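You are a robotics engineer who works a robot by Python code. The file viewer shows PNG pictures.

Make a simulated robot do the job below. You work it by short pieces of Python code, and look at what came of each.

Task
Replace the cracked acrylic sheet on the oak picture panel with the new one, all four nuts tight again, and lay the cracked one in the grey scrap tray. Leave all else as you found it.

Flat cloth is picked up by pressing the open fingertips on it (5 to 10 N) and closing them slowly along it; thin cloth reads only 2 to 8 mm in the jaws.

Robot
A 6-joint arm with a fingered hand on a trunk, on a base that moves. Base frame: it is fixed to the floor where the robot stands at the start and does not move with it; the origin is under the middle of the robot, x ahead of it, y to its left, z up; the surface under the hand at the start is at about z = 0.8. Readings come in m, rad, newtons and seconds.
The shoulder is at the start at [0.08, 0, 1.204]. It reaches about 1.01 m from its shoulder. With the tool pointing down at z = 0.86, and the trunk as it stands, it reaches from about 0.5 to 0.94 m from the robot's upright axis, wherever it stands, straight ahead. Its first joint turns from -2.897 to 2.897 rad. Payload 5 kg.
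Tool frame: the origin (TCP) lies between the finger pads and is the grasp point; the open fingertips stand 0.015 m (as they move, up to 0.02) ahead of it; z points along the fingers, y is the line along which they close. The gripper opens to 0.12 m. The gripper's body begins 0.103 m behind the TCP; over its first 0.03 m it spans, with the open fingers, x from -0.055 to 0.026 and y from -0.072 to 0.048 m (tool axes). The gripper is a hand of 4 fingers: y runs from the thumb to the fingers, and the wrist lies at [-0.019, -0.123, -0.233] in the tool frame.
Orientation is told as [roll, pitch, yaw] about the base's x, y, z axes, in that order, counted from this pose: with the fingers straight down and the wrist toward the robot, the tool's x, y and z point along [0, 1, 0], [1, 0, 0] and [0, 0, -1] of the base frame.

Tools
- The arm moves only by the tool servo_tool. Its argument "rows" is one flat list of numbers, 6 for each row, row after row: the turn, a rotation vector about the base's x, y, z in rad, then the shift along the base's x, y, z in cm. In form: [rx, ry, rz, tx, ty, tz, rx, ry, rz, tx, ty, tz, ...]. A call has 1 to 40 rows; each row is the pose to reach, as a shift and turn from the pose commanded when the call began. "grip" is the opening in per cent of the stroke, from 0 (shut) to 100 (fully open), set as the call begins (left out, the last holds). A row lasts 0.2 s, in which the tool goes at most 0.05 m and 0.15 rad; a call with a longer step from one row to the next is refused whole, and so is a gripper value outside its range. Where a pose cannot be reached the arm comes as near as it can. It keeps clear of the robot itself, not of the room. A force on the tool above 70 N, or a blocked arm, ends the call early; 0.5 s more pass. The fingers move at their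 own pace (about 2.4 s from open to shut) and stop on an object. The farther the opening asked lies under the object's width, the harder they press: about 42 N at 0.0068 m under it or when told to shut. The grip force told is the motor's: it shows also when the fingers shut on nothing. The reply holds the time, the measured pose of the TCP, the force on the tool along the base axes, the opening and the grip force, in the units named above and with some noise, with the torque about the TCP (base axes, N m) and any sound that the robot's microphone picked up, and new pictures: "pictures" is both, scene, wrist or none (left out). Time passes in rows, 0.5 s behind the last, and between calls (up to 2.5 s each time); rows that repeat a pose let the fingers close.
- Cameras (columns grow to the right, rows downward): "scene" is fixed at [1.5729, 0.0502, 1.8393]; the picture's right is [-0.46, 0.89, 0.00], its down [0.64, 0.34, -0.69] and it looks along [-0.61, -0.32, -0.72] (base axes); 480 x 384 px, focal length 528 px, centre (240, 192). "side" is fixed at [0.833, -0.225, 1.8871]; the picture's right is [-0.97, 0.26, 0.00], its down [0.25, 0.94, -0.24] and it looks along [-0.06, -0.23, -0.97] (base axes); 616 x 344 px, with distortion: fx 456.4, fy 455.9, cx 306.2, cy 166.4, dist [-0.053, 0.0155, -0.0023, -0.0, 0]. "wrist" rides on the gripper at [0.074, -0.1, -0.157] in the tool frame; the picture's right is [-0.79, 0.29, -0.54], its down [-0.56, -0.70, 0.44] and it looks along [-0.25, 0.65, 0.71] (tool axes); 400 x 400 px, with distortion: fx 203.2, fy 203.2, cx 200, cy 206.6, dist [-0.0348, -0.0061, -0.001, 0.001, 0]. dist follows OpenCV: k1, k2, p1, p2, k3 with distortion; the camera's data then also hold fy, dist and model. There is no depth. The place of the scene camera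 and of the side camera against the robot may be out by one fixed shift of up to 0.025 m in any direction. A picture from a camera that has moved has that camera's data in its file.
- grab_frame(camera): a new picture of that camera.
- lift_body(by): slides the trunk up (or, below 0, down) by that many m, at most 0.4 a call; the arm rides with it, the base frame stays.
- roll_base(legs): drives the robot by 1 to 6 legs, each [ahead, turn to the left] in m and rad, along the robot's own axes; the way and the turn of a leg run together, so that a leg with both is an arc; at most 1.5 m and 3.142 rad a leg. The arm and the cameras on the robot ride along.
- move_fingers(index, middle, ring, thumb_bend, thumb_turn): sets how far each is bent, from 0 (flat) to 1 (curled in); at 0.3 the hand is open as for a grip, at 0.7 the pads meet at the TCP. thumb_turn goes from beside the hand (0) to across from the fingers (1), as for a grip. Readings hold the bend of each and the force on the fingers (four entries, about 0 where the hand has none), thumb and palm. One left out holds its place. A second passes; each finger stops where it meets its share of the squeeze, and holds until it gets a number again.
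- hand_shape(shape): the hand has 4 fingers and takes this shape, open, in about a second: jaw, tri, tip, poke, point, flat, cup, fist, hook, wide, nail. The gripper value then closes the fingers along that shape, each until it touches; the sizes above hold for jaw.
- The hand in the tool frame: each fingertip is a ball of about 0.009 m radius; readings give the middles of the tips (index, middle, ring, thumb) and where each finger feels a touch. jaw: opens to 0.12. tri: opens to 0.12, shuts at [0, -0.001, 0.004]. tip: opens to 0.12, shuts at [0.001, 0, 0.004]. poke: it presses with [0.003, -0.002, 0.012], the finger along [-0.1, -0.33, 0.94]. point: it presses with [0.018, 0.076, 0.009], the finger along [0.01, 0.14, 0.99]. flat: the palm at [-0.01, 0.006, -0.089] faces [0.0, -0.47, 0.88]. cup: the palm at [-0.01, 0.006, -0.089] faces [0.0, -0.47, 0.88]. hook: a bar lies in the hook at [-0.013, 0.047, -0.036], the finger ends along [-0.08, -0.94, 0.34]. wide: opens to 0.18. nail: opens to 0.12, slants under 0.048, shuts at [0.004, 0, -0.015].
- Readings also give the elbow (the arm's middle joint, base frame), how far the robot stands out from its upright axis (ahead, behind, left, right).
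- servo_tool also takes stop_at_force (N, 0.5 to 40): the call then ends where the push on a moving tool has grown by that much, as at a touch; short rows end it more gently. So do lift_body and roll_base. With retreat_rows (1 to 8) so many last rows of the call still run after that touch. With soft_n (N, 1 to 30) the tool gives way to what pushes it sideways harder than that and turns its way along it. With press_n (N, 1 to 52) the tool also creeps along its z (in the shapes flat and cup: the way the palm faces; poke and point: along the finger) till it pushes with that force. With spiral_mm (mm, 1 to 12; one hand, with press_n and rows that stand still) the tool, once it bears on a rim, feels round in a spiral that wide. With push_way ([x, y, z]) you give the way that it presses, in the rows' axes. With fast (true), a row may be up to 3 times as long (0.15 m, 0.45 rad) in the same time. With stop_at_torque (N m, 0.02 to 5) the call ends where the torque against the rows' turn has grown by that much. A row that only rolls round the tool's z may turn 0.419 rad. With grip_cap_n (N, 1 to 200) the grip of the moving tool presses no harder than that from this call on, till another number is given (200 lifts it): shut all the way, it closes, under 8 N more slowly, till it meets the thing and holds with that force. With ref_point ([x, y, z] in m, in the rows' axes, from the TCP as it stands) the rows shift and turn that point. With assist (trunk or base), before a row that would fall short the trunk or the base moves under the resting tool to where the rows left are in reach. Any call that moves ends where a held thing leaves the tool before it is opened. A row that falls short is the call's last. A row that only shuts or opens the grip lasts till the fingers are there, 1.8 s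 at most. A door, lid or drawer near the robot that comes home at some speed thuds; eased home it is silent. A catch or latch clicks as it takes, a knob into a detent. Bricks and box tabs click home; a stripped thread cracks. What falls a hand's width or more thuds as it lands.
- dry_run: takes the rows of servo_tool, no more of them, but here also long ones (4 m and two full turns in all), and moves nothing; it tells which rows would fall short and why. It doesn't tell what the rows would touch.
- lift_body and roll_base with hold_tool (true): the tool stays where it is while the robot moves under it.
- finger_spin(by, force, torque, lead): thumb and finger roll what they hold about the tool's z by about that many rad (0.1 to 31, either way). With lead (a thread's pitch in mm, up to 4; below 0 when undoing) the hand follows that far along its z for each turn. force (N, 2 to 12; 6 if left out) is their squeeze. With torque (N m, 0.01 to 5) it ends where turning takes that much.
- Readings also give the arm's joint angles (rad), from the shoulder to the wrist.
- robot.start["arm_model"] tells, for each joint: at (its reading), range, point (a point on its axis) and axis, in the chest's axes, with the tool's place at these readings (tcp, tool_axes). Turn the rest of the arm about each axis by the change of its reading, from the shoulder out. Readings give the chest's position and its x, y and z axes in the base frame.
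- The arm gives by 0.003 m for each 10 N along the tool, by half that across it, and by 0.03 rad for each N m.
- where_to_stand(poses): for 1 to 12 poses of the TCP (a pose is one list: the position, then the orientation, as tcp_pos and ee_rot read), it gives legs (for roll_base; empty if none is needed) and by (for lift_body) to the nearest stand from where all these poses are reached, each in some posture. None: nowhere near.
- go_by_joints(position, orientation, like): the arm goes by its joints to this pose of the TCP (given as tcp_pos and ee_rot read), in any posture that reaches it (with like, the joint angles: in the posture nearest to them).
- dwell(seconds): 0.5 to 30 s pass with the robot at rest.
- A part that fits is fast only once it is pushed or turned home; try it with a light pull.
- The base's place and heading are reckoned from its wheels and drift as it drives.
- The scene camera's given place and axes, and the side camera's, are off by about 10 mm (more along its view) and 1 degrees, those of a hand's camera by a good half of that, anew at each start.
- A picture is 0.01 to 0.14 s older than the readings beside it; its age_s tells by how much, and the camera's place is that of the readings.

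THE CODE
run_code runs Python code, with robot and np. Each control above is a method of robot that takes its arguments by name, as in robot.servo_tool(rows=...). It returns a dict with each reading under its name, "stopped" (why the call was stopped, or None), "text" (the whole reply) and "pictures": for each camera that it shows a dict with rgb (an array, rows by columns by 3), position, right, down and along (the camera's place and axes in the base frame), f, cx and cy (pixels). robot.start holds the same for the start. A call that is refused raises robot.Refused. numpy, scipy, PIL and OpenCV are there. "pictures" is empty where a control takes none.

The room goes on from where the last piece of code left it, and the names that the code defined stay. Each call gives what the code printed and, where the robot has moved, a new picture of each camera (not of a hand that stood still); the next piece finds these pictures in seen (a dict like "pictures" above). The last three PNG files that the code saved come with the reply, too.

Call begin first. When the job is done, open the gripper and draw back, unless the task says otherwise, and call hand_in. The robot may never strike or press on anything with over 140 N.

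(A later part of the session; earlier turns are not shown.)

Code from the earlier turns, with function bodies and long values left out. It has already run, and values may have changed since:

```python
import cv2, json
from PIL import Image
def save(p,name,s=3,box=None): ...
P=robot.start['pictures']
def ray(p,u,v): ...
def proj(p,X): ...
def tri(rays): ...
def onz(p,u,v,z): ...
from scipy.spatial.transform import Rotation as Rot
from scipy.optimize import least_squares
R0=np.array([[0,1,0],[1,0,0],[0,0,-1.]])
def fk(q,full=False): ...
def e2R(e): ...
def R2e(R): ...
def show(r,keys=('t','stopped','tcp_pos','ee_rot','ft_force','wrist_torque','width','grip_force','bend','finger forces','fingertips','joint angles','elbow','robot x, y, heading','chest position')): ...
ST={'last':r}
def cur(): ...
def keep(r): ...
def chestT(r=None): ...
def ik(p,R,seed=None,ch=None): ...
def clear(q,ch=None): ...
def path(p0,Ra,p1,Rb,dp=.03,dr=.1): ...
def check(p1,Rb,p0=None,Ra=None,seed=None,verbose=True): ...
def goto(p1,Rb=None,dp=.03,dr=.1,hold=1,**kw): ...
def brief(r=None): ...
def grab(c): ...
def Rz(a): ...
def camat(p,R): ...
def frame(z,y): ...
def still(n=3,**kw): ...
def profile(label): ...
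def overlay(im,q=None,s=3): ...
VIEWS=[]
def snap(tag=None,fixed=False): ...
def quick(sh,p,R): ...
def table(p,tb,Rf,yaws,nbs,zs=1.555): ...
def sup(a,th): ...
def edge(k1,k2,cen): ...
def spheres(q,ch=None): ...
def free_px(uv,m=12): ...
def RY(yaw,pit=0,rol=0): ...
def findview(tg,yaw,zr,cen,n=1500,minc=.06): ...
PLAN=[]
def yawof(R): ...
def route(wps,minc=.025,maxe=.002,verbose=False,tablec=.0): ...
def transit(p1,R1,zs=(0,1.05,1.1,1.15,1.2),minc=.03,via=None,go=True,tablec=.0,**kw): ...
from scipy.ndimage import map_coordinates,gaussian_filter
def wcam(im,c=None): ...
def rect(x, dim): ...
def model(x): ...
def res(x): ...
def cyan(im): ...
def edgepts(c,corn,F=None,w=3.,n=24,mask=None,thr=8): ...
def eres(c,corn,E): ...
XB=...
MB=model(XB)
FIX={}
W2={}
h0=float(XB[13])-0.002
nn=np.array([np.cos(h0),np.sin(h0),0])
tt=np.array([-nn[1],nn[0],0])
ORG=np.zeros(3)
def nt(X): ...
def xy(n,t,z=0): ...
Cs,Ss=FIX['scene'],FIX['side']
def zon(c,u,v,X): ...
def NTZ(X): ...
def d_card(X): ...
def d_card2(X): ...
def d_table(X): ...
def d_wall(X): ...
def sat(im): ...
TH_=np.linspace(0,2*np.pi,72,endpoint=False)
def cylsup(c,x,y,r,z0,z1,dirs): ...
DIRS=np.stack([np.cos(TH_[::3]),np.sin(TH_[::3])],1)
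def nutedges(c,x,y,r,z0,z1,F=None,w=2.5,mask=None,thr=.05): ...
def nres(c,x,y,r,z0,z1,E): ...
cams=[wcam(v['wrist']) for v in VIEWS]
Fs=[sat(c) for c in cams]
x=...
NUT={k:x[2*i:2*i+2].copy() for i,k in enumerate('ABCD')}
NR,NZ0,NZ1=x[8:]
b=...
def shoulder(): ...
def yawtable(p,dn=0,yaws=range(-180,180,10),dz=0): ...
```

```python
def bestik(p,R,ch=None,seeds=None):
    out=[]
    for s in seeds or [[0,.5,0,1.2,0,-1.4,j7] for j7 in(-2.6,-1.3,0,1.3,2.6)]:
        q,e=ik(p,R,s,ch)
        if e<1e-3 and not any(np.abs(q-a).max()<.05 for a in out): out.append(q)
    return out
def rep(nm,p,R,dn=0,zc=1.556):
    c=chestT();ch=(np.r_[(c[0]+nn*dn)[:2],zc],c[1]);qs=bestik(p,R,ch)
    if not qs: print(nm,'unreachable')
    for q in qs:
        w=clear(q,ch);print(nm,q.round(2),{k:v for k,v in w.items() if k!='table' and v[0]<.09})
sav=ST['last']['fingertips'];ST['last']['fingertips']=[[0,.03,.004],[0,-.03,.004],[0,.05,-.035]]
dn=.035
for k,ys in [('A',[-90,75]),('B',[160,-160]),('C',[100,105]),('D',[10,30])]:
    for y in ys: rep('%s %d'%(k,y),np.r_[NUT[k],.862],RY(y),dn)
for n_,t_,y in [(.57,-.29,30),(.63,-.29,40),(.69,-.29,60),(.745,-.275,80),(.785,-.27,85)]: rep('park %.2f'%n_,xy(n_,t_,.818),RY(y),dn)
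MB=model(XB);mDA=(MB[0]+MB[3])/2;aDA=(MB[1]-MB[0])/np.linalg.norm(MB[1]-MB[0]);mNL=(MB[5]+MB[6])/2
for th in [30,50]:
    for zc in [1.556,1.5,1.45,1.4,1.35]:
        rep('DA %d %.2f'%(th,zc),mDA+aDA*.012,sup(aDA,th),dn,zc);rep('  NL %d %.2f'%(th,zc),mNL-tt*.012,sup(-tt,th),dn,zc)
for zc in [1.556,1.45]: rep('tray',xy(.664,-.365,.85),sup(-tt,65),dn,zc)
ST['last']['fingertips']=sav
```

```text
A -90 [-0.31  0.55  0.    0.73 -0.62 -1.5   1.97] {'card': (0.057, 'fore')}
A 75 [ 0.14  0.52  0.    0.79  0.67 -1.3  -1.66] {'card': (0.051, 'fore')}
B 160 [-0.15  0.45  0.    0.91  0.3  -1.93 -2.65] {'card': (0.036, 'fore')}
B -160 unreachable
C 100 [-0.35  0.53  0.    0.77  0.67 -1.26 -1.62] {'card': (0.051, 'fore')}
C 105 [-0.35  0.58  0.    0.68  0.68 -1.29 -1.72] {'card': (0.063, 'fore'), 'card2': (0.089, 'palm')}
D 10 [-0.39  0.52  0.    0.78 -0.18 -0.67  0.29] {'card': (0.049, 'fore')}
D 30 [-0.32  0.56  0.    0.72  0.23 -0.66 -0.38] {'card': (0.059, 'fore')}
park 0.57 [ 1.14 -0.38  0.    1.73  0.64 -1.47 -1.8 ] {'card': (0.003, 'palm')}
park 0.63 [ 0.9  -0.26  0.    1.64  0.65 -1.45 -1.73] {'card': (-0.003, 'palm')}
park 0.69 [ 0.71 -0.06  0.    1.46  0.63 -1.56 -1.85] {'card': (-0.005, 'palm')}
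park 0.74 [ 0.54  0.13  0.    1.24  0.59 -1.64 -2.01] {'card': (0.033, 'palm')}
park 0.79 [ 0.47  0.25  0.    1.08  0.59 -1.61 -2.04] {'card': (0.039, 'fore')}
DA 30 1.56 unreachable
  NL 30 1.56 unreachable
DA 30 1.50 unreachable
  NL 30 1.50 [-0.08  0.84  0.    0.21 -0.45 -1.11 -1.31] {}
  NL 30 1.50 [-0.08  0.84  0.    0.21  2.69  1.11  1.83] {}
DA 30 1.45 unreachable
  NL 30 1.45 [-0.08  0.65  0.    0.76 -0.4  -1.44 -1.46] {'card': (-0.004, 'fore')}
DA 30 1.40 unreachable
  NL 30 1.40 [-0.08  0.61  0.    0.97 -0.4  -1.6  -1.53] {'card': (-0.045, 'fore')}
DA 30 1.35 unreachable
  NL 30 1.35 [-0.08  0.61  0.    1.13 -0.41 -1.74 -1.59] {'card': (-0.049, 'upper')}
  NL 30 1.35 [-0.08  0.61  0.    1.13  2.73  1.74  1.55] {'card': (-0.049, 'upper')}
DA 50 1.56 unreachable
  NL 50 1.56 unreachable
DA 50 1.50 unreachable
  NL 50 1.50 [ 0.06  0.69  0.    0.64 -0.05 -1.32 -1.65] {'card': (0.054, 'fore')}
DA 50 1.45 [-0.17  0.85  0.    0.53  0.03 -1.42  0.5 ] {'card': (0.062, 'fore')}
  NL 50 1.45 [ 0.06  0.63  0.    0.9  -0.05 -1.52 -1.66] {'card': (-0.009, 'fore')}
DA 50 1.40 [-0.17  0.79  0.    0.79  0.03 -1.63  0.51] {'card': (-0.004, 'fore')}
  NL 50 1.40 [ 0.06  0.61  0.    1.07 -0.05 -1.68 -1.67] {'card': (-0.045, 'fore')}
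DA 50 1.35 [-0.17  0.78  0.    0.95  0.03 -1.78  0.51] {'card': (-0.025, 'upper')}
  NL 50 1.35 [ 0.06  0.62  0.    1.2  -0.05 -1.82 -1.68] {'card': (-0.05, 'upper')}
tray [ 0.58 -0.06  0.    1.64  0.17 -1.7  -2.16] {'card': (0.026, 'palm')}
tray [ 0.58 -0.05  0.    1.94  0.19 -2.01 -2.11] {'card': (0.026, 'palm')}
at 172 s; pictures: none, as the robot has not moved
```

```python
r=transit(xy(.9,-.10,1.10),RY(0,0));brief()
r=keep(robot.roll_base(legs=[[0.035,0]]));b=r['robot x, y, heading'];print(r['stopped'],nt([b[0],b[1],0]),b[2]-h0,nt(shoulder()))
def cap(a,b,r,n=4): return [(np.array(a)+(np.array(b)-np.array(a))*s,r) for s in np.linspace(0,1,n)]
HT=cap([0,-.034,-.123],[0,-.046,-.057],.016)+cap([0,-.046,-.057],[0,-.04,-.023],.011)+cap([0,-.04,-.023],[0,-.029,.004],.009)
HT+=cap([.008,.036,-.1],[.005,.046,-.045],.011)+cap([.005,.046,-.045],[.001,.029,.004],.01,5)
for x_ in(-.014,-.036): HT+=cap([x_,.036,-.1],[x_,.025,-.043],.011)+cap([x_,.025,-.043],[x_,-.005,-.05],.01)
for x_ in(.006,-.037): HT+=cap([x_,.03,-.1],[x_,-.05,-.145],.02,6)
HT+=cap([0,-.08,-.18],[.078,-.107,-.165],.014)
HTc=np.array([h[0] for h in HT]);HTr=np.array([h[1] for h in HT])
def d_box(X,c,yaw,hx,hy,ztop):
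    Y=(np.atleast_2d(X)-np.r_[c[:2],0])@Rz(yaw)
    return np.sqrt(np.maximum(0,abs(Y[:,0])-hx)**2+np.maximum(0,abs(Y[:,1])-hy)**2+np.maximum(0,Y[:,2]-ztop)**2)
def handclear(p,R):
    X=p+HTc@R.T
    d=np.min([d_card(X),d_card2(X),d_wall(X),d_box(X,XB[6:8],XB[9],.13,.1,.861),d_box(X,XB[10:12],XB[13],.13,.1,.834),d_box(X,xy(.664,-.448),h0,.148,.117,.833),d_box(X,xy(.62,-.034),h0,.1,.21,.82)],0)
    return (d-HTr).min()
ns_=np.arange(.56,1.07,.02);print('     '+''.join('%8.2f'%n for n in ns_[::1]))
for t_ in np.arange(-.30,.23,.02):
    row=''
    for n_ in ns_:
        p=xy(n_,t_,.818);best=(-1,0)
        if d_box(p,XB[6:8],XB[9],.13,.1,.9)[0]>.02:
            for y in range(-150,161,10):
                o=quick(shoulder()+[0,0,.004],p,RY(y))
                if o and o[0]>.025:
                    s=min(o[0]-.015,handclear(p,RY(y)))
                    if s>best[0]: best=(s,y)
        row+='%4d/%-3d'%(best[0]*1000,best[1]) if best[0]>.008 else '    .   '
    if '/' in row: print('%5.2f'%t_,row)
```

```text
t 176.7 tcp [0.8144, -0.4013, 1.101] nt [ 0.9024 -0.0995  1.101 ] rot [-0.002, -0.004, -0.352] F [0.3, 0.8, 0.6] T [0.0, 0.02, 0.0] w 0.2037 gf 0.1 ff [0.1, 0.1, 0.0, 0.0, 0.1, 0.0] stop None
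None [ 0.3128 -0.1715  0.    ] -0.024016801610550642 [ 0.3929 -0.1772  1.5517]
         0.56    0.58    0.60    0.62    0.64    0.66    0.68    0.70    0.72    0.74    0.76    0.78    0.80    0.82    0.84    0.86    0.88    0.90    0.92    0.94    0.96    0.98    1.00    1.02    1.04    1.06
-0.30   16/0    16/0    16/0    16/0    16/0    16/0    14/10    8/20     .       .       .      8/160    .       .       .       .       .       .       .       .       .       .       .       .       .       .   
-0.28   13/-20   9/-10    .       .       .       .       .       .     15/40   10/50   10/50   13/140  12/130  10/50    9/70     .       .       .       .       .       .       .       .       .       .       .   
-0.26     .       .       .       .       .       .       .       .       .     22/60   26/60   26/60   22/60   16/60   20/-150    .       .       .       .       .       .       .       .       .       .       .   
-0.24     .       .       .       .       .       .       .       .       .     16/70   18/70   13/70   14/160  14/-150  28/-150    .       .       .       .       .       .       .       .     11/20   16/10   16/-10
-0.22     .       .       .       .       .       .       .       .       .       .       .       .     24/160  25/150  40/-150  17/-130  11/-120   9/-110    .       .     13/50   14/50   19/40   24/30   29/20   22/0  
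-0.20     .       .       .       .       .       .       .       .       .       .       .       .     22/160  28/150  22/-150  13/100    .       .       .       .       .     26/50   29/40   32/30   41/20   36/0  
-0.18     .       .       .       .       .       .       .       .       .       .       .       .     20/160  13/160    .       .       .       .       .       .       .     19/50   24/40   24/30   29/20   38/0  
-0.16     .       .       .       .       .       .       .       .       .       .       .       .       .       .       .       .       .       .       .       .       .       .     13/50   17/40   21/20   34/10 
-0.14     .       .       .       .       .       .       .       .       .       .       .       .       .       .       .       .       .       .       .       .       .       .       .      9/40   14/20   27/10 
-0.12     .       .       .       .       .       .       .       .       .       .       .       .       .       .       .       .       .       .       .       .       .       .       .       .     13/30   21/10 
-0.10     .       .       .       .       .       .       .       .       .       .       .       .       .       .       .       .       .       .       .       .       .       .       .       .       .     14/10 
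 0.02     .       .       .       .       .       .       .       .       .       .       .     10/-130    .       .       .       .       .       .       .       .       .       .       .       .       .       .   
 0.04     .       .       .       .       .       .       .       .       .       .       .       .      9/-110    .       .       .       .       .       .       .       .       .       .       .       .       .   
 0.10     .       .       .       .       .       .       .       .       .       .       .     10/140    .       .       .       .       .       .       .       .       .       .       .       .       .       .   
 0.12     .       .       .       .       .       .       .       .       .       .       .     16/140    .       .       .       .       .       .       .       .       .       .       .       .       .       .   
 0.14     .       .       .       .       .       .       .       .       .       .       .     14/130  13/120    .       .       .       .       .       .       .       .       .       .       .       .       .   
 0.16     .       .       .       .       .       .       .       .       .       .       .     24/130  19/120   8/110    .       .       .       .       .       .       .       .       .       .       .       .   
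 0.18     .       .       .       .       .       .       .       .       .       .       .       .     26/120  14/110    .       .       .       .       .       .     19/20     .       .       .       .       .   
 0.20     .       .       .       .       .       .       .       .       .       .     21/130  17/120  13/110    .       .       .       .       .     12/60   19/40     .       .       .       .       .       .   
 0.22    9/-140    .       .       .       .       .       .     11/150  10/140    .     17/-40  11/-40    .       .       .       .       .       .     10/50     .       .       .       .       .       .       .
at 178 s; pictures: scene, wrist, side
```

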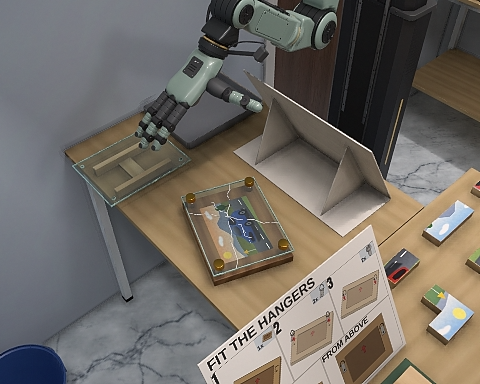

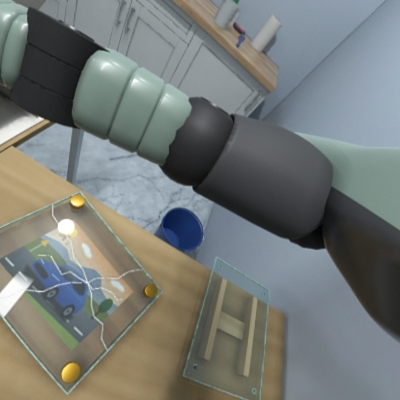

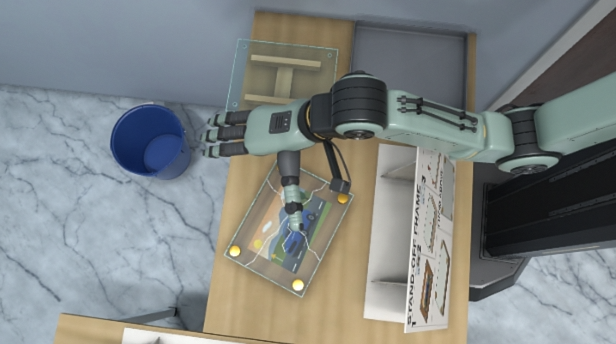

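```python
DIM=XB[14:16].copy();OLD=XB[6:10].copy();NEW=XB[10:14].copy()
def shiftmap(d,piv):
    global ORG,h0,nn,tt
    Rm=Rz(d[3]);f=lambda X:Rm@(np.array(X,float)-piv)+piv+np.r_[d[:2],0]
    ORG=f(ORG);h0+=d[3];nn=Rm@nn;tt=Rm@tt
    for S_ in (OLD,NEW): S_[:3]=f(S_[:3]);S_[3]+=d[3]
    for k in NUT: NUT[k]=f(np.r_[NUT[k],0])[:2]
    for c in FIX.values():
        c['position']=f(c['position'])
        for a in('right','down','along'): c[a]=Rm@c[a]
    XB[6:10]=OLD;XB[10:14]=NEW
def fitshift(views,objs,mask=lambda u:free_px(u,4)[0]):
    piv=np.r_[OLD[:2],0];d=np.zeros(4)
    def M(d,o_): return (rect(o_,DIM)-piv)@Rz(d[3]).T+piv+d[:3]
    cs=[wcam(v['wrist']) for v in views]
    for it in range(4):
        E=[[edgepts(c,M(d,o_),mask=mask,w=4 if it<2 else 2.5) for o_ in objs] for c in cs]
        s=least_squares(lambda d:np.concatenate([eres(c,M(d,o_),e) for c,Ei in zip(cs,E) for o_,e in zip(objs,Ei)]),d,loss='soft_l1',f_scale=.5);d=s.x
    print('shift',d,'rms',np.sqrt(np.mean(s.fun**2)).round(2),len(s.fun));return d,piv
L=[snap('l0')]
for p1,R1 in [PLAN[1],PLAN[7]]:
    if transit(p1,R1) is not None: L.append(snap('l'))
for v in L: fitshift([v],[OLD,NEW])
d,piv=fitshift(L,[OLD,NEW]);shiftmap(d,piv)
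```

```text
shift [-0.0018  0.0014  0.0002  0.0028] rms 0.16 134
shift [-0.0001 -0.0007 -0.0005  0.0012] rms 0.15 80
shift [0.0001 0.0012 0.0004 0.0018] rms 0.16 86
shift [-0.0008  0.0003 -0.0004  0.0002] rms 0.54 298
at 187 s; pictures: scene, wrist, side
```

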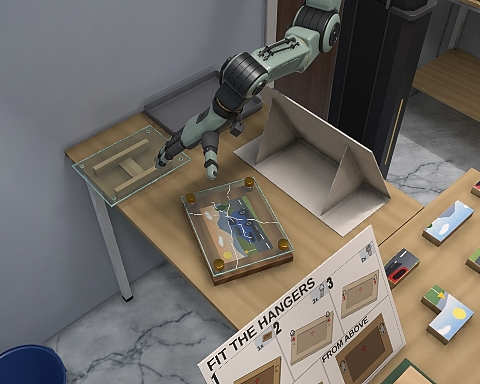

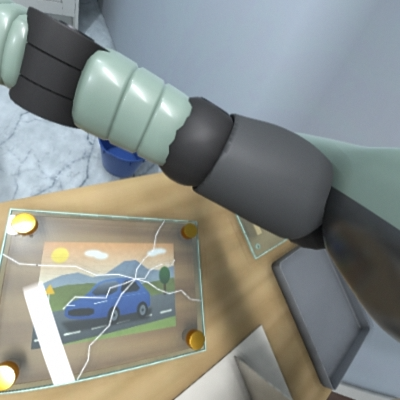

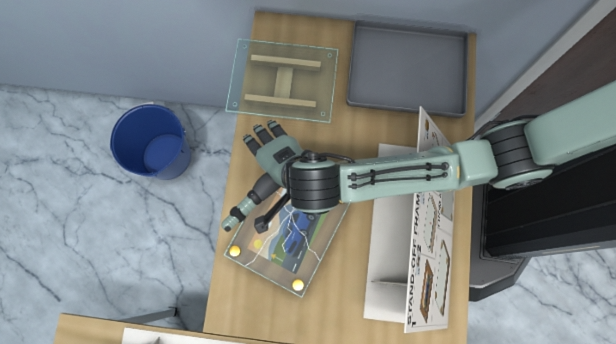

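```python
def fine(p1,R1,n=2,tol=.0004,**kw):
    for i in range(n):
        p,R=cur()
        if np.linalg.norm(p-p1)<tol and Rot.from_matrix(R1@R.T).magnitude()<.004: break
        r=goto(p1,R1,hold=2,**kw)
        if r['stopped']: break
    return ST['last']
def pics(X,name='a.png',half=45,s=6,cams=('scene','side','wrist'),marks=None):
    tl=[]
    for nm in cams:
        im=grab(nm);c=wcam(im) if nm=='wrist' else dict(FIX[nm],rgb=im['rgb']);u=proj(c,X)[0];h=half*(2 if nm=='wrist' else 1);sc=s/(2 if nm=='wrist' else 1)
        A=np.array([[sc,0,(h-u[0])*sc],[0,sc,(h-u[1])*sc]]);t=cv2.warpAffine(np.ascontiguousarray(im['rgb']),A,(int(2*h*sc),)*2,flags=cv2.INTER_CUBIC)
        if marks is not None:
            for m in proj(c,marks): cv2.circle(t,tuple(int(round(a)) for a in A@np.r_[m,1]),2,(255,0,0),-1)
        tl.append(t)
    Image.fromarray(np.hstack(tl)).save(name)
def tips(r=None):
    r=r or ST['last'];return np.array(r['tcp_pos'])+np.array(r['fingertips'])@e2R(r['ee_rot']).T
goto(xy(.92,-.1,1.03),RY(0))
keep(robot.hand_shape(shape='tip'));r=still(6,grip=34);r=keep(robot.dwell(seconds=.5));print(r['fingertips'],r['width'])
YAW={'A':75,'B':160,'C':103,'D':25}
pA=np.r_[NUT['A'],.895]
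r=transit(pA,RY(YAW['A']));fine(pA,RY(YAW['A']));brief();print(ST['last']['joint angles'],ST['last']['chest position'],clear(np.array(ST['last']['joint angles'])))
pics(np.r_[NUT['A'],.87])
```

```text
[[-0.0002, 0.029, 0.0052], [-0.0115, -0.005, -0.0556], [-0.0329, -0.0086, -0.0665], [0.001, -0.0308, 0.0035]] 0.0402
t 200.6 tcp [0.8439, -0.4605, 0.8947] nt [ 0.9512 -0.1452  0.8947] rot [0.003, -0.004, 0.964] F [-0.5, 0.9, 0.7] T [-0.01, -0.03, 0.0] w 0.0402 gf 0.1 ff [0.0, 0.0, 0.0, 0.0, 0.1, 0.0] stop None
[0.136, 0.473, 0.0, 0.977, 0.654, -1.421, -1.567] [0.2346, -0.2713, 1.5518] {'card': (0.048, 'fore'), 'card2': (0.359, 'palm'), 'table': (0.076, 'tip'), 'wall': (0.272, 'wrist')}
at 201 s; pictures: scene, wrist, side, a.png
```

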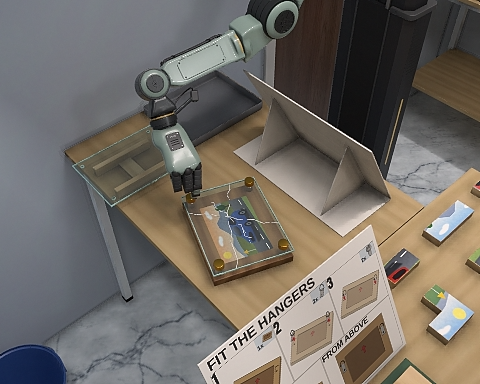

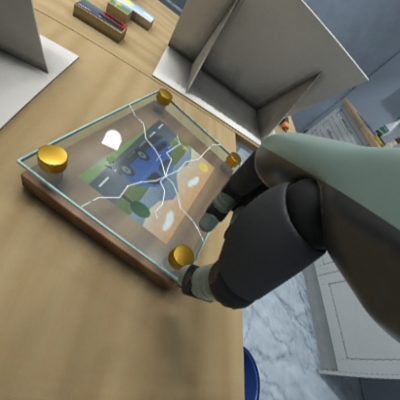

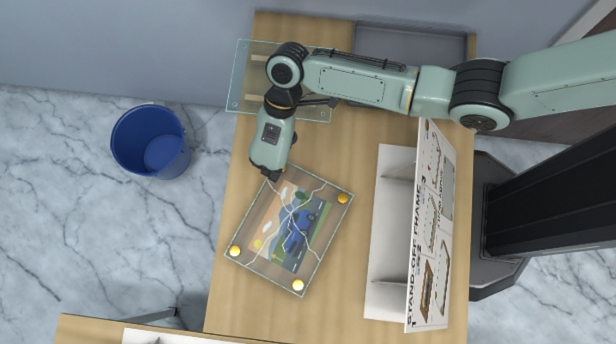

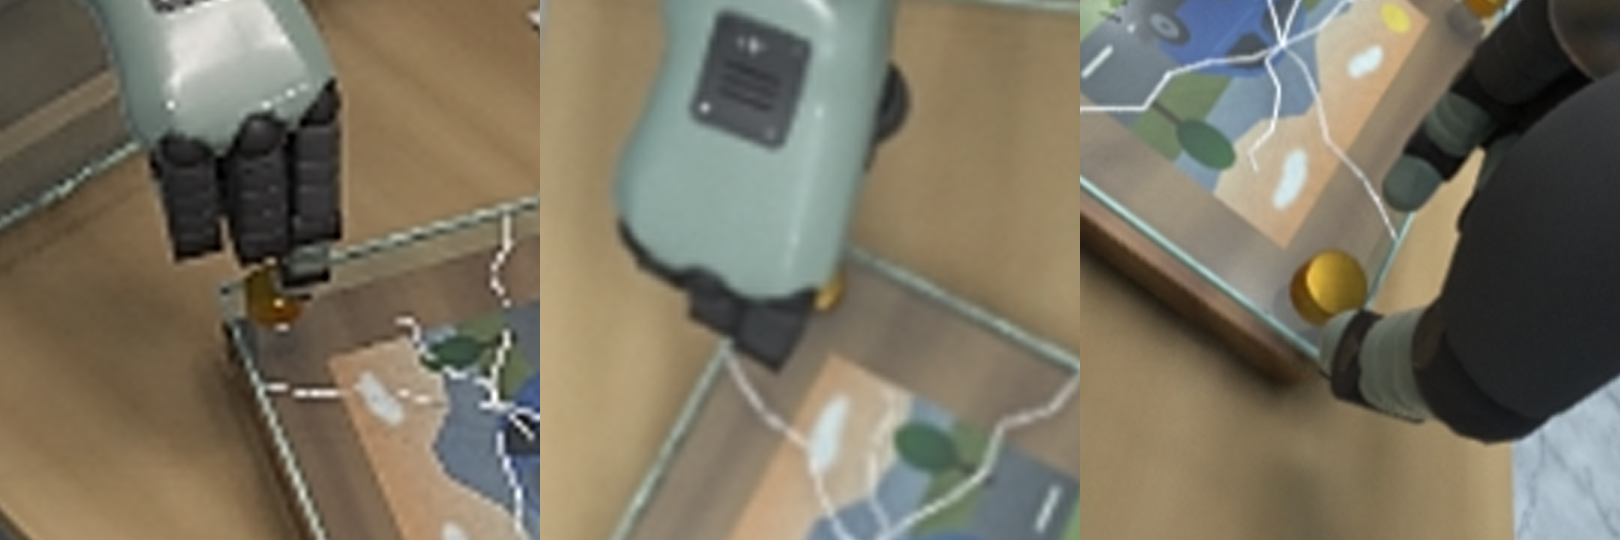

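```python
def findnut(guess,z0=None,z1=None,im=None,w=4):
    z0=NZ0 if z0 is None else z0;z1=NZ1 if z1 is None else z1
    c=wcam(im or grab('wrist'));F=sat(c);x=np.array(guess[:2],float)
    for it in range(4):
        E=nutedges(c,*x,NR,z0,z1,F=F,w=w if it<2 else 2,thr=.08)
        if len(E)<5: return None
        s=least_squares(lambda x:nres(c,*x,NR,z0,z1,E),x,loss='cauchy',f_scale=.5);x=s.x
    return x,len(E),round(float(np.median(abs(s.fun))),2)
f=findnut(NUT['A']);print(f,NUT['A'])
def down(dz,step=.002,F=2.,**kw):
    n=int(np.ceil(abs(dz)/step));rows=[]
    for i in range(1,n+1): rows+=[0,0,0,0,0,-dz*100*i/n]
    return keep(robot.servo_tool(rows=rows,stop_at_force=F,**kw))
fine(np.r_[NUT['A'],.872],RY(75),dp=.01);brief()
print(findnut(NUT['A']))
r=down(.018,.001,2.5);brief();print(r['text']);print(tips())
pics(np.r_[NUT['A'],.86])
```

```text
(array([ 0.8431, -0.4607]), 20, 0.27) [ 0.8435 -0.4591]
t 202.6 tcp [0.8434, -0.4594, 0.8708] nt [ 0.9503 -0.1443  0.8708] rot [-0.003, 0.0, 0.955] F [0.4, -0.9, -0.4] T [0.0, 0.02, -0.01] w 0.0402 gf 0.1 ff [0.0, 0.1, 0.1, 0.0, 0.1, 0.0] stop None
(array([ 0.8443, -0.4615]), 23, 0.27)
t 206.6 tcp [0.8471, -0.4608, 0.8605] nt [ 0.9543 -0.1443  0.8605] rot [-0.012, -0.016, 0.949] F [4.3, -4.1, 17.2] T [0.58, -0.95, -0.38] w 0.0416 gf 0.1 ff [0.0, 0.0, 0.0, 0.0, 0.0, 0.1] stop None
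t: 206.6
tcp_pos: [0.8471, -0.4608, 0.8605]
ee_rot: [-0.012, -0.016, 0.949]
ft_force: [4.3, -4.1, 17.2]
wrist_torque: [0.58, -0.95, -0.38]
width: 0.0416
grip_force: 0.1
shape: tip
bend: [0.55, 0.93, 0.95, 0.56, 1.0]
finger forces: [0.0, 0.0, 0.0, 0.0, 0.0, 0.1]
fingertips: [[0.0001, 0.0298, 0.0054], [-0.0115, -0.005, -0.0556], [-0.0329, -0.0086, -0.0665], [0.001, -0.0308, 0.0035]]
joint angles: [0.141, 0.508, 0.0, 0.806, 0.686, -1.297, -1.656]
elbow: [0.5092, -0.4145, 1.2127]
joints allow a turn about the tool's z of: [3.142, -0.175]
trunk travel left (down, up): [-0.831, 0.009]
robot x, y, heading: [0.2355, -0.2679, -0.372]
stands out: [0.702, 0.296, 0.338, 0.338]
chest position: [0.2329, -0.2726, 1.5529]
chest axes: [[0.9298, -0.368, 0.0005], [0.368, 0.9298, 0.0003], [-0.0006, -0.0001, 1.0]]
[[ 0.8645 -0.4365  0.8556]
 [ 0.8525 -0.4719  0.9161]
 [ 0.8676 -0.4874  0.9272]
 [ 0.8284 -0.4852  0.8565]]
at 207 s; pictures: scene, wrist, side, a.png
```

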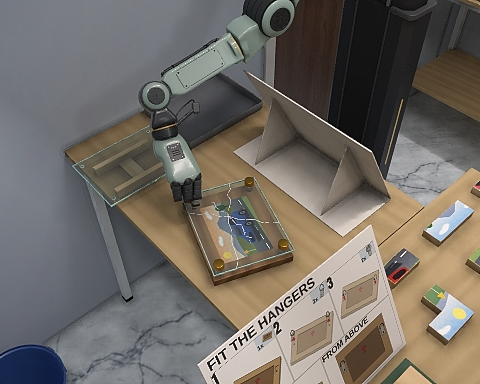

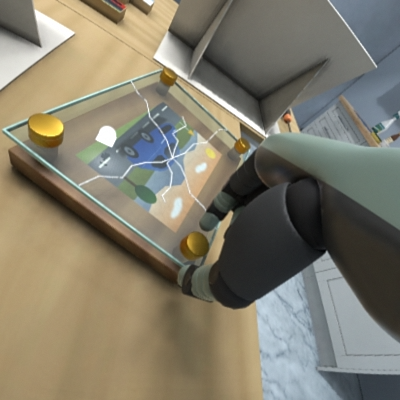

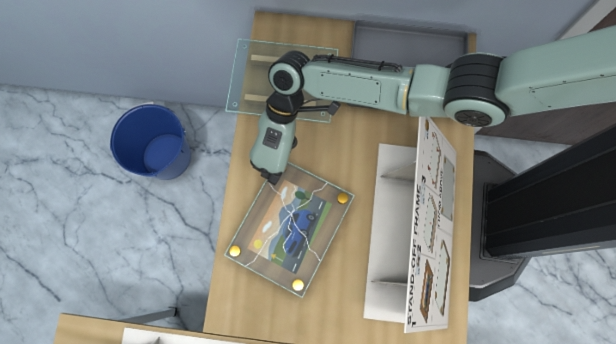

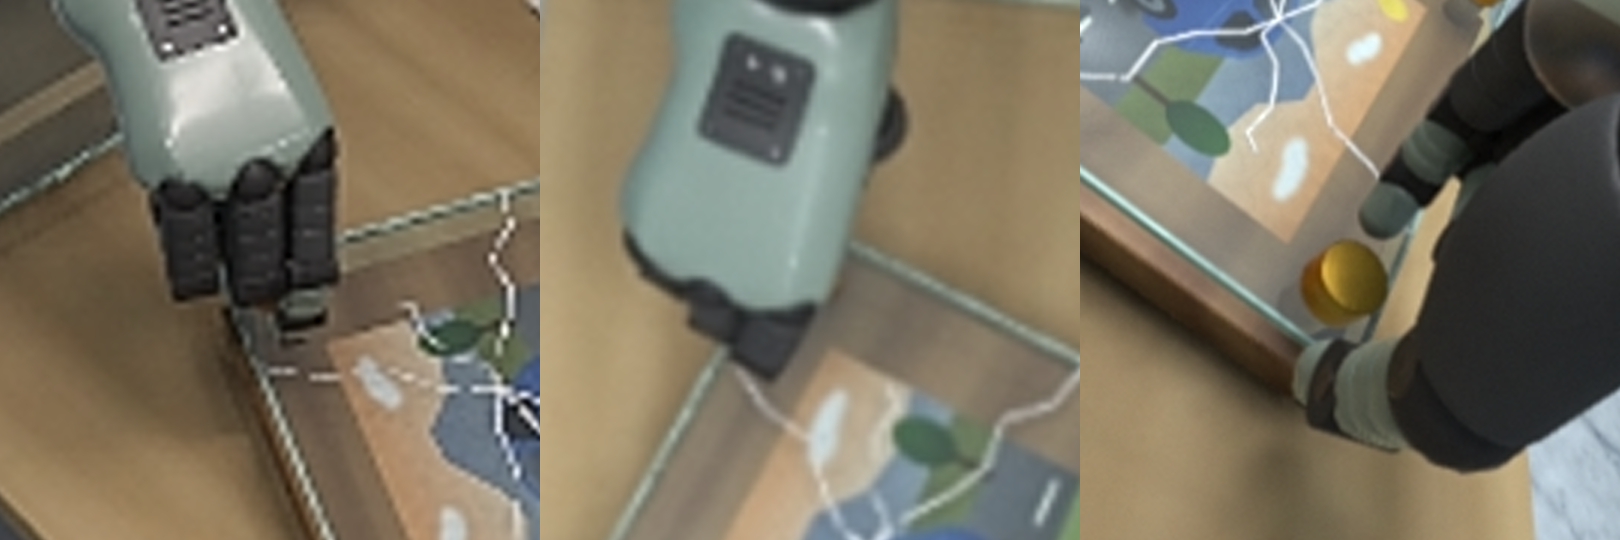

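```python
def rel(d=(0,0,0),rv=(0,0,0),n=1,hold=2,**kw):
    rows=[]
    for i in range(1,n+1): rows+=[float(a)*i/n for a in rv]+[float(a)*100*i/n for a in d]
    rows+=rows[-6:]*hold
    r=keep(robot.servo_tool(rows=rows,**kw))
    if r['stopped']: print('STOPPED',r['stopped'])
    return r
for i in range(6):
    r=rel([0,0,.002],hold=3);print(r['tcp_pos'],r['ee_rot'],r['ft_force'],r['wrist_torque'],r['finger forces'],r['fingertips'][0],tips()[0])
print(r['text'])
```

```text
[0.8464, -0.4607, 0.8599] [-0.01, -0.014, 0.949] [5.5, -1.8, 7.1] [0.08, 0.28, 0.01] [0.3, 0.0, 0.0, 0.0, 0.0, 0.1] [0.0001, 0.0298, 0.0054] [ 0.8638 -0.4364  0.8549]
[0.8454, -0.4598, 0.8602] [-0.009, -0.01, 0.951] [2.9, -0.8, 4.4] [0.04, 0.21, 0.05] [0.1, 0.1, 0.0, 0.0, 0.0, 0.0] [0.0001, 0.0298, 0.0054] [ 0.8627 -0.4355  0.8551]
[0.8449, -0.4592, 0.8617] [-0.006, -0.006, 0.953] [3.0, -0.7, 3.6] [0.04, 0.1, 0.05] [0.1, 0.0, 0.0, 0.0, 0.1, 0.0] [-0.0004, 0.0293, 0.0055] [ 0.8622 -0.4355  0.8564]
[0.8425, -0.4587, 0.8618] [-0.002, -0.003, 0.954] [1.0, 0.1, 0.7] [0.03, 0.12, 0.03] [0.1, 0.1, 0.1, 0.0, 0.0, 0.0] [-0.0004, 0.0293, 0.0055] [ 0.8598 -0.435   0.8564]
[0.842, -0.4584, 0.8632] [0.0, -0.001, 0.954] [-0.4, -0.1, 0.7] [-0.01, 0.01, -0.04] [0.1, 0.0, 0.1, 0.0, 0.1, 0.0] [-0.0004, 0.0293, 0.0055] [ 0.8593 -0.4347  0.8577]
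[0.8432, -0.4594, 0.8648] [-0.002, -0.001, 0.954] [-0.4, 0.4, 0.0] [-0.01, 0.02, -0.01] [0.0, 0.0, 0.0, 0.1, 0.0, 0.0] [-0.0004, 0.0293, 0.0055] [ 0.8605 -0.4357  0.8593]
t: 211.9
tcp_pos: [0.8432, -0.4594, 0.8648]
ee_rot: [-0.002, -0.001, 0.954]
ft_force: [-0.4, 0.4, 0.0]
mean force: [-0.25, 0.06, -0.07]
wrist_torque: [-0.01, 0.02, -0.01]
width: 0.0406
grip_force: 0.1
shape: tip
bend: [0.56, 0.93, 0.95, 0.56, 1.0]
finger forces: [0.0, 0.0, 0.0, 0.1, 0.0, 0.0]
fingertips: [[-0.0004, 0.0293, 0.0055], [-0.0115, -0.005, -0.0556], [-0.0329, -0.0086, -0.0665], [0.001, -0.0308, 0.0035]]
joint angles: [0.134, 0.49, 0.0, 0.855, 0.663, -1.328, -1.627]
elbow: [0.5052, -0.412, 1.2122]
joints allow a turn about the tool's z of: [3.142, -0.349]
trunk travel left (down, up): [-0.831, 0.009]
robot x, y, heading: [0.2355, -0.2678, -0.372]
stands out: [0.698, 0.296, 0.338, 0.338]
chest position: [0.2346, -0.2723, 1.5515]
chest axes: [[0.9298, -0.368, -0.0001], [0.368, 0.9298, 0.0], [0.0001, -0.0001, 1.0]]
at 212 s; pictures: scene, wrist, side
```

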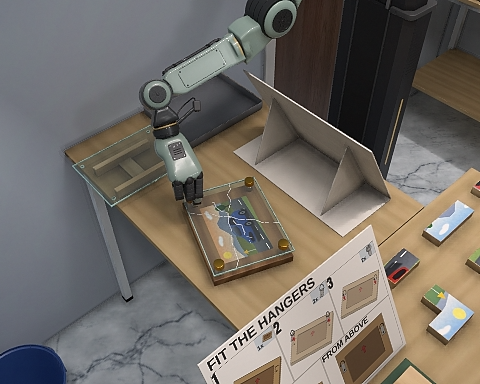

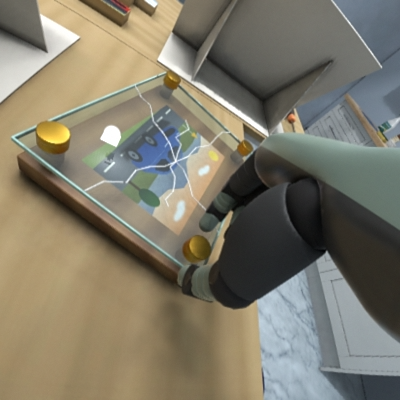

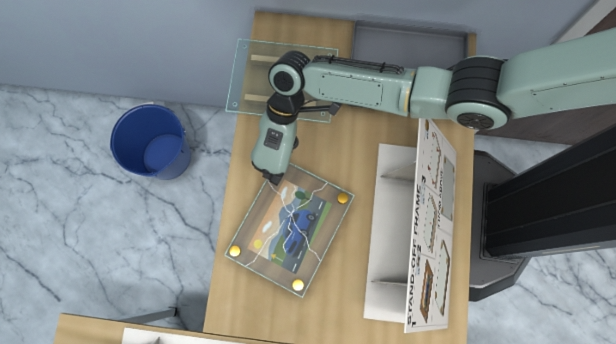

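```python
def meanF(r=None):
    r=r or ST['last'];return np.array(r.get('mean force',r['ft_force']))
def avgpose(n=3):
    ps=[];Rs=[]
    for i in range(n):
        r=keep(robot.dwell(seconds=.5));ps.append(r['tcp_pos']);Rs.append(r['ee_rot'])
    return np.mean(ps,0),Rot.from_euler('xyz',Rs).mean().as_matrix()@R0
p,R=avgpose();print(p,R2e(R));print([findnut(NUT['A']) for i in range(3)])
tg=np.r_[.5*NUT['A']+.5*np.array([.8440,-.4612]),.8628]
rel(tg-p);brief()
r=still(8,grip=0,grip_cap_n=4);r=keep(robot.dwell(seconds=1));print(r['text']);print(tips(),tips()[[0,3]].mean(0))
pics(np.r_[NUT['A'],.86],marks=tips()[[0,3]],half=30,s=9)
```

```text
[ 0.8432 -0.4594  0.8648] [-0.002 -0.001  0.954]
[(array([ 0.8429, -0.4597]), 24, 0.25), (array([ 0.843 , -0.4597]), 24, 0.27), (array([ 0.843 , -0.4597]), 24, 0.28)]
t 214.1 tcp [0.8449, -0.4602, 0.8621] nt [ 0.952  -0.1445  0.8621] rot [-0.002, -0.001, 0.954] F [0.5, 0.1, -0.6] T [-0.04, -0.01, 0.0] w 0.0406 gf 0.1 ff [0.0, 0.1, 0.0, 0.1, 0.0, 0.0] stop None
t: 218.1
tcp_pos: [0.8437, -0.4597, 0.8634]
ee_rot: [-0.002, -0.001, 0.954]
ft_force: [0.9, 2.7, 1.2]
mean force: [1.05, 1.53, 0.48]
wrist_torque: [0.01, -0.04, 0.01]
width: 0.0179
grip_force: 4.0
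shape: tip
bend: [0.61, 0.98, 1.0, 0.63, 1.0]
finger forces: [5.2, 0.0, 0.0, 0.0, 3.4, 0.1]
fingertips: [[0.0013, 0.0199, 0.0056], [-0.0104, -0.0034, -0.0643], [-0.0326, -0.0066, -0.0739], [-0.0002, -0.02, 0.0026]]
touch: [[0.0007, 0.0129, 0.0063], -, -, [0.0009, -0.0119, 0.003]]
joint angles: [0.136, 0.499, 0.0, 0.836, 0.667, -1.319, -1.635]
elbow: [0.5074, -0.4123, 1.2129]
trunk travel left (down, up): [-0.831, 0.009]
robot x, y, heading: [0.2355, -0.2678, -0.372]
stands out: [0.7, 0.296, 0.338, 0.338]
chest position: [0.2347, -0.2721, 1.5515]
chest axes: [[0.9298, -0.368, -0.0001], [0.368, 0.9298, -0.0002], [0.0001, 0.0001, 1.0]]
[[ 0.8542 -0.4427  0.8578]
 [ 0.8501 -0.4685  0.9277]
 [ 0.8663 -0.4839  0.9374]
 [ 0.8323 -0.4761  0.8608]] [ 0.8432 -0.4594  0.8593]
at 218 s; pictures: scene, wrist, side, a.png
```

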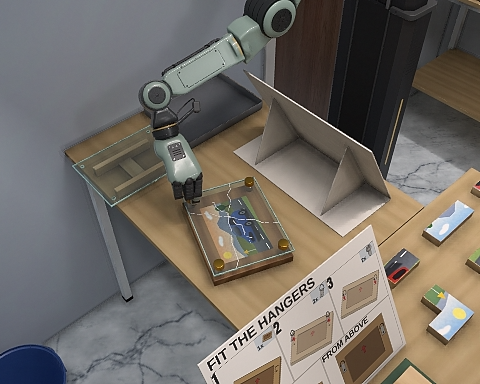

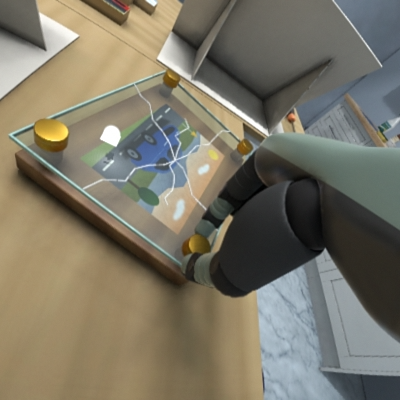

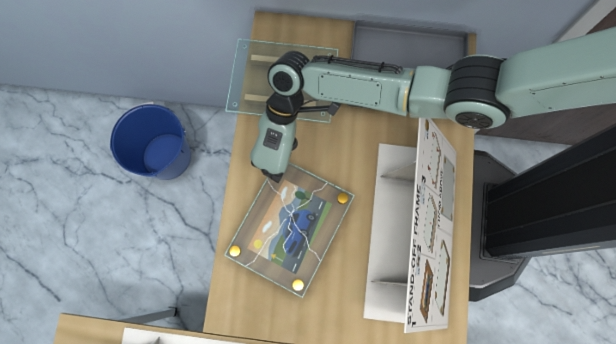

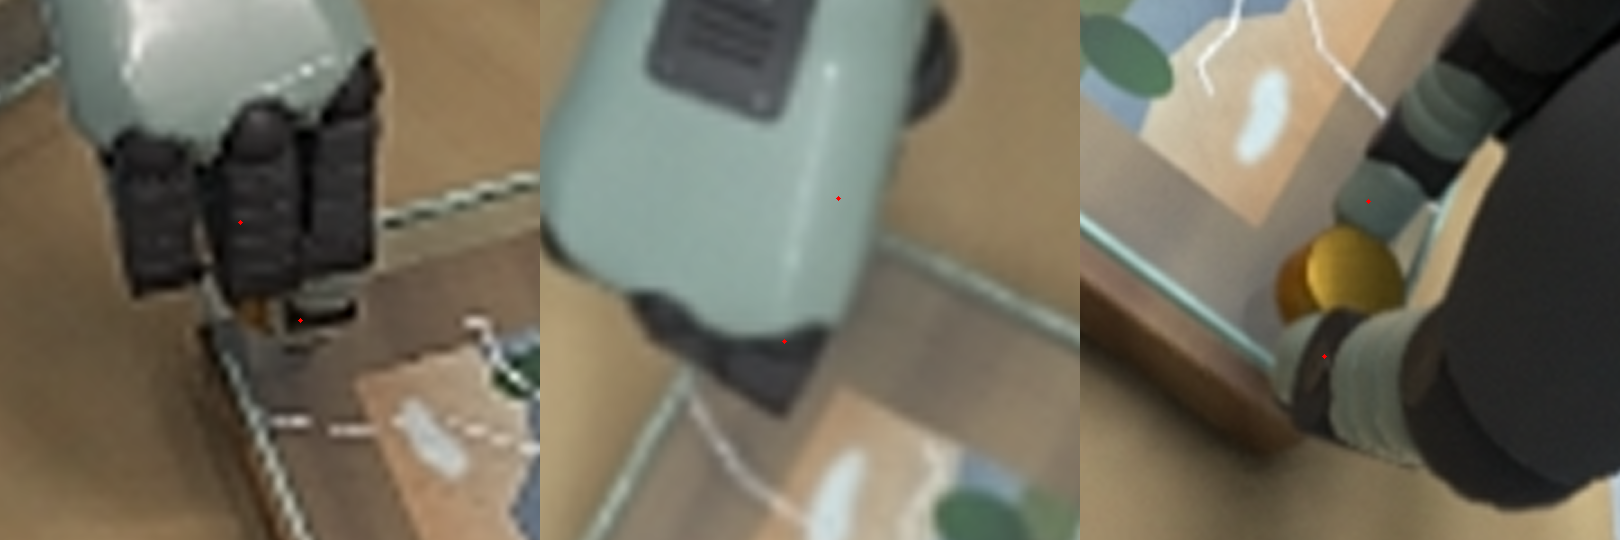

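```python
still(4,grip=26,grip_cap_n=200)
rel([0,0.0002,-.0008]);brief()
r=keep(robot.finger_spin(by=-3.14,force=8,lead=-1.0));print(r['text'])
pics(np.r_[NUT['A'],.86],half=30,s=9)
```

```text
t 220.6 tcp [0.8451, -0.4594, 0.8615] nt [ 0.9519 -0.1437  0.8615] rot [-0.002, -0.001, 0.954] F [0.0, 0.1, 1.4] T [-0.02, 0.03, -0.02] w 0.0302 gf 0.1 ff [0.1, 0.0, 0.0, 0.0, 0.1, 0.0] stop None
t: 249.7
tcp_pos: [0.8445, -0.4604, 0.864]
ee_rot: [-0.004, -0.002, 0.946]
ft_force: [-0.4, 0.2, 0.1]
mean force: [-0.24, -0.06, 0.03]
wrist_torque: [-0.02, 0.03, 0.01]
width: 0.0235
grip_force: 0.0
shape: tip
bend: [0.62, 1.0, 1.0, 0.61, 1.0]
finger forces: [0.5, 0.0, 0.0, 0.1, 0.5, 0.1]
fingertips: [[0.0015, 0.0194, 0.0048], [-0.0109, -0.0028, -0.0692], [-0.0332, -0.0051, -0.077], [-0.0001, -0.0228, 0.0035]]
touch: [[0.0007, 0.0111, 0.0046], -, -, [-0.0001, -0.013, 0.003]]
joint angles: [0.134, 0.494, 0.0, 0.846, 0.667, -1.318, -1.625]
elbow: [0.5076, -0.4108, 1.2151]
the forearm leant on something, up to 7 N
trunk travel left (down, up): [-0.831, 0.009]
robot x, y, heading: [0.2355, -0.2678, -0.372]
stands out: [0.7, 0.296, 0.338, 0.338]
chest position: [0.2345, -0.2723, 1.5515]
chest axes: [[0.9298, -0.368, 0.0], [0.368, 0.9298, 0.0], [0.0, 0.0, 1.0]]
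fingers rolled: -3.142
strokes: 3
at 250 s; pictures: scene, wrist, side, a.png
```

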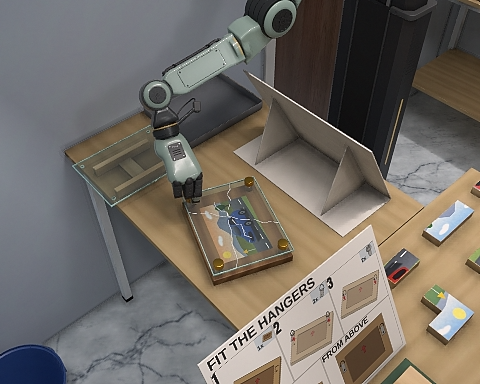

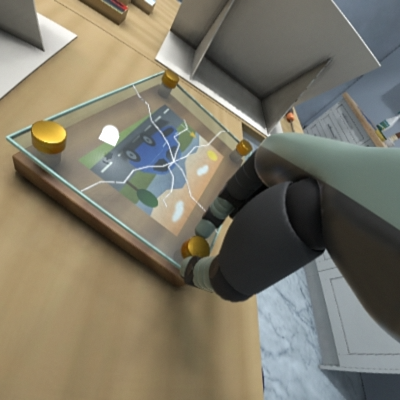

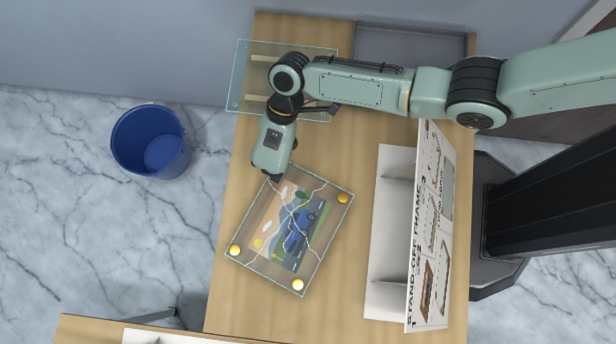

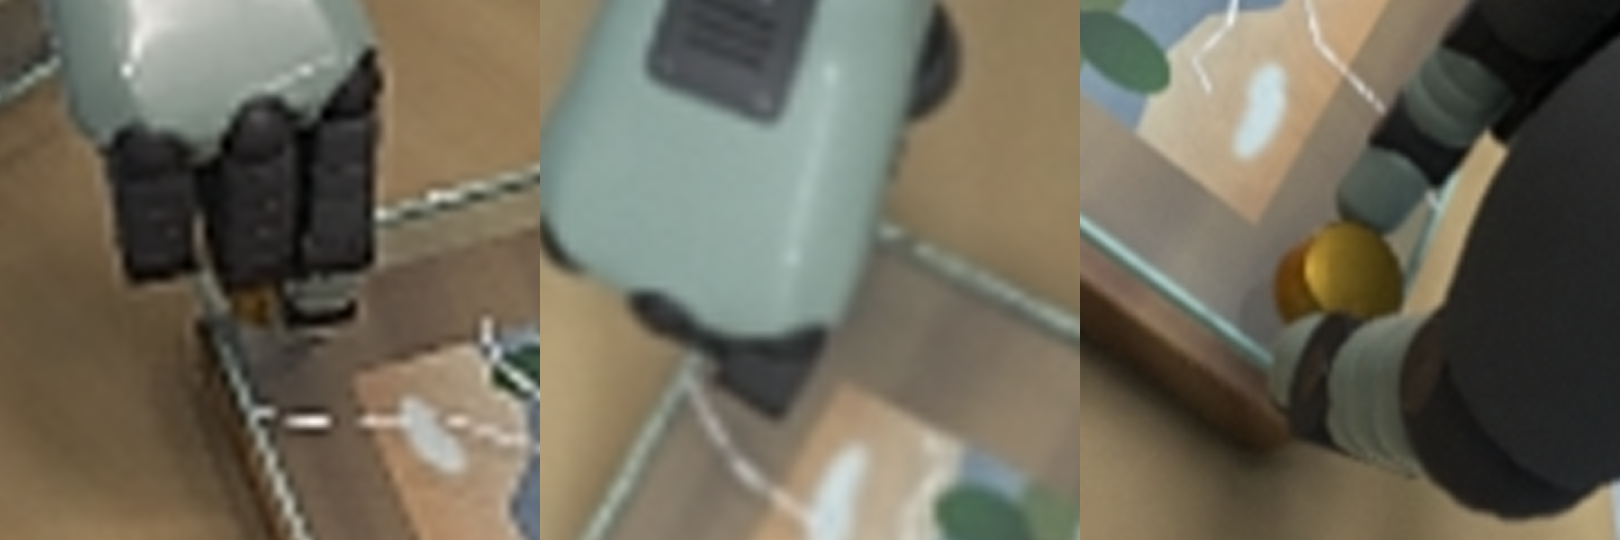

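```python
def cmpimg(nm,box,s=3):
    a=P[nm]['rgb'].astype(float);b=grab(nm)['rgb'].astype(float);b*=a.mean()/b.mean()
    g=lambda x:x.mean(2)
    o=np.stack([g(a),g(b),g(b)],2).clip(0,255).astype(np.uint8)[box[1]:box[3],box[0]:box[2]]
    return cv2.resize(o,None,fx=s,fy=s,interpolation=cv2.INTER_CUBIC)
Image.fromarray(cmpimg('scene',(160,50,410,300),4)).save('a.png');Image.fromarray(cmpimg('side',(210,90,480,344),4)).save('b.png')
def fitfixed(obj,tilt=False,cams=('scene','side'),w=3,dim=None,thr=8):
    dim=DIM if dim is None else dim
    cs=[dict(FIX[nm],rgb=grab(nm)['rgb']) if nm!='wrist' else wcam(grab('wrist')) for nm in cams];x=np.array(obj,float)
    if tilt and len(x)==4: x=np.r_[x,0,0]
    for it in range(4):
        E=[edgepts(c,rect(x,dim),n=40,w=w if it<2 else 2,thr=thr) for c in cs]
        s=least_squares(lambda x:np.concatenate([eres(c,rect(x,dim),e) for c,e in zip(cs,E)]),x,loss='cauchy',f_scale=.4);x=s.x
    return x,[len(e) for e in E],round(float(np.median(abs(s.fun))),2)
f=fitfixed(OLD);print(f,f[0]-OLD)
print(findnut(NUT['A']))
for y in range(135,-50,-15):
    q,e=ik(np.r_[NUT['A'],.863],RY(y));print(y,round(e,4),q.round(2),clear(q)['card'])
```

```text
(array([ 0.853 , -0.324 ,  0.847 ,  0.8549]), [133, 144], 0.08) [-0.0017 -0.0006 -0.     -0.0057]
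(array([ 0.8437, -0.4608]), 17, 0.48)
135 0.0375 [ 0.03  0.86  0.    0.21  0.41 -1.5  -2.53] (0.159, 'fore')
120 0.0249 [ 0.07  0.85  0.    0.21  0.51 -1.43 -2.36] (0.152, 'fore')
105 0.0092 [ 0.1   0.83  0.    0.21  0.6  -1.35 -2.19] (0.143, 'fore')
90 0.0 [ 0.12  0.65  0.    0.56  0.65 -1.37 -1.91] (0.085, 'fore')
75 0.0 [ 0.13  0.5   0.    0.84  0.67 -1.32 -1.64] (0.045, 'fore')
60 0.0 [ 0.13  0.39  0.    1.02  0.64 -1.22 -1.37] (0.022, 'fore')
45 0.0 [ 0.11  0.29  0.    1.17  0.57 -1.1  -1.09] (0.009, 'fore')
30 0.0 [ 0.07  0.22  0.    1.27  0.43 -0.98 -0.77] (0.002, 'fore')
15 0.0 [ 0.01  0.17  0.    1.34  0.23 -0.89 -0.39] (-0.002, 'fore')
0 0.0 [-0.06  0.14  0.    1.37 -0.03 -0.87  0.04] (-0.004, 'fore')
-15 0.0 [-0.14  0.15  0.    1.36 -0.28 -0.92  0.47] (-0.003, 'fore')
-30 0.0 [-0.21  0.18  0.    1.32 -0.47 -1.03  0.85] (-0.002, 'fore')
-45 0.0 [-0.26  0.24  0.    1.24 -0.59 -1.17  1.16] (0.003, 'fore')
at 250 s; pictures: a.png, b.png
```

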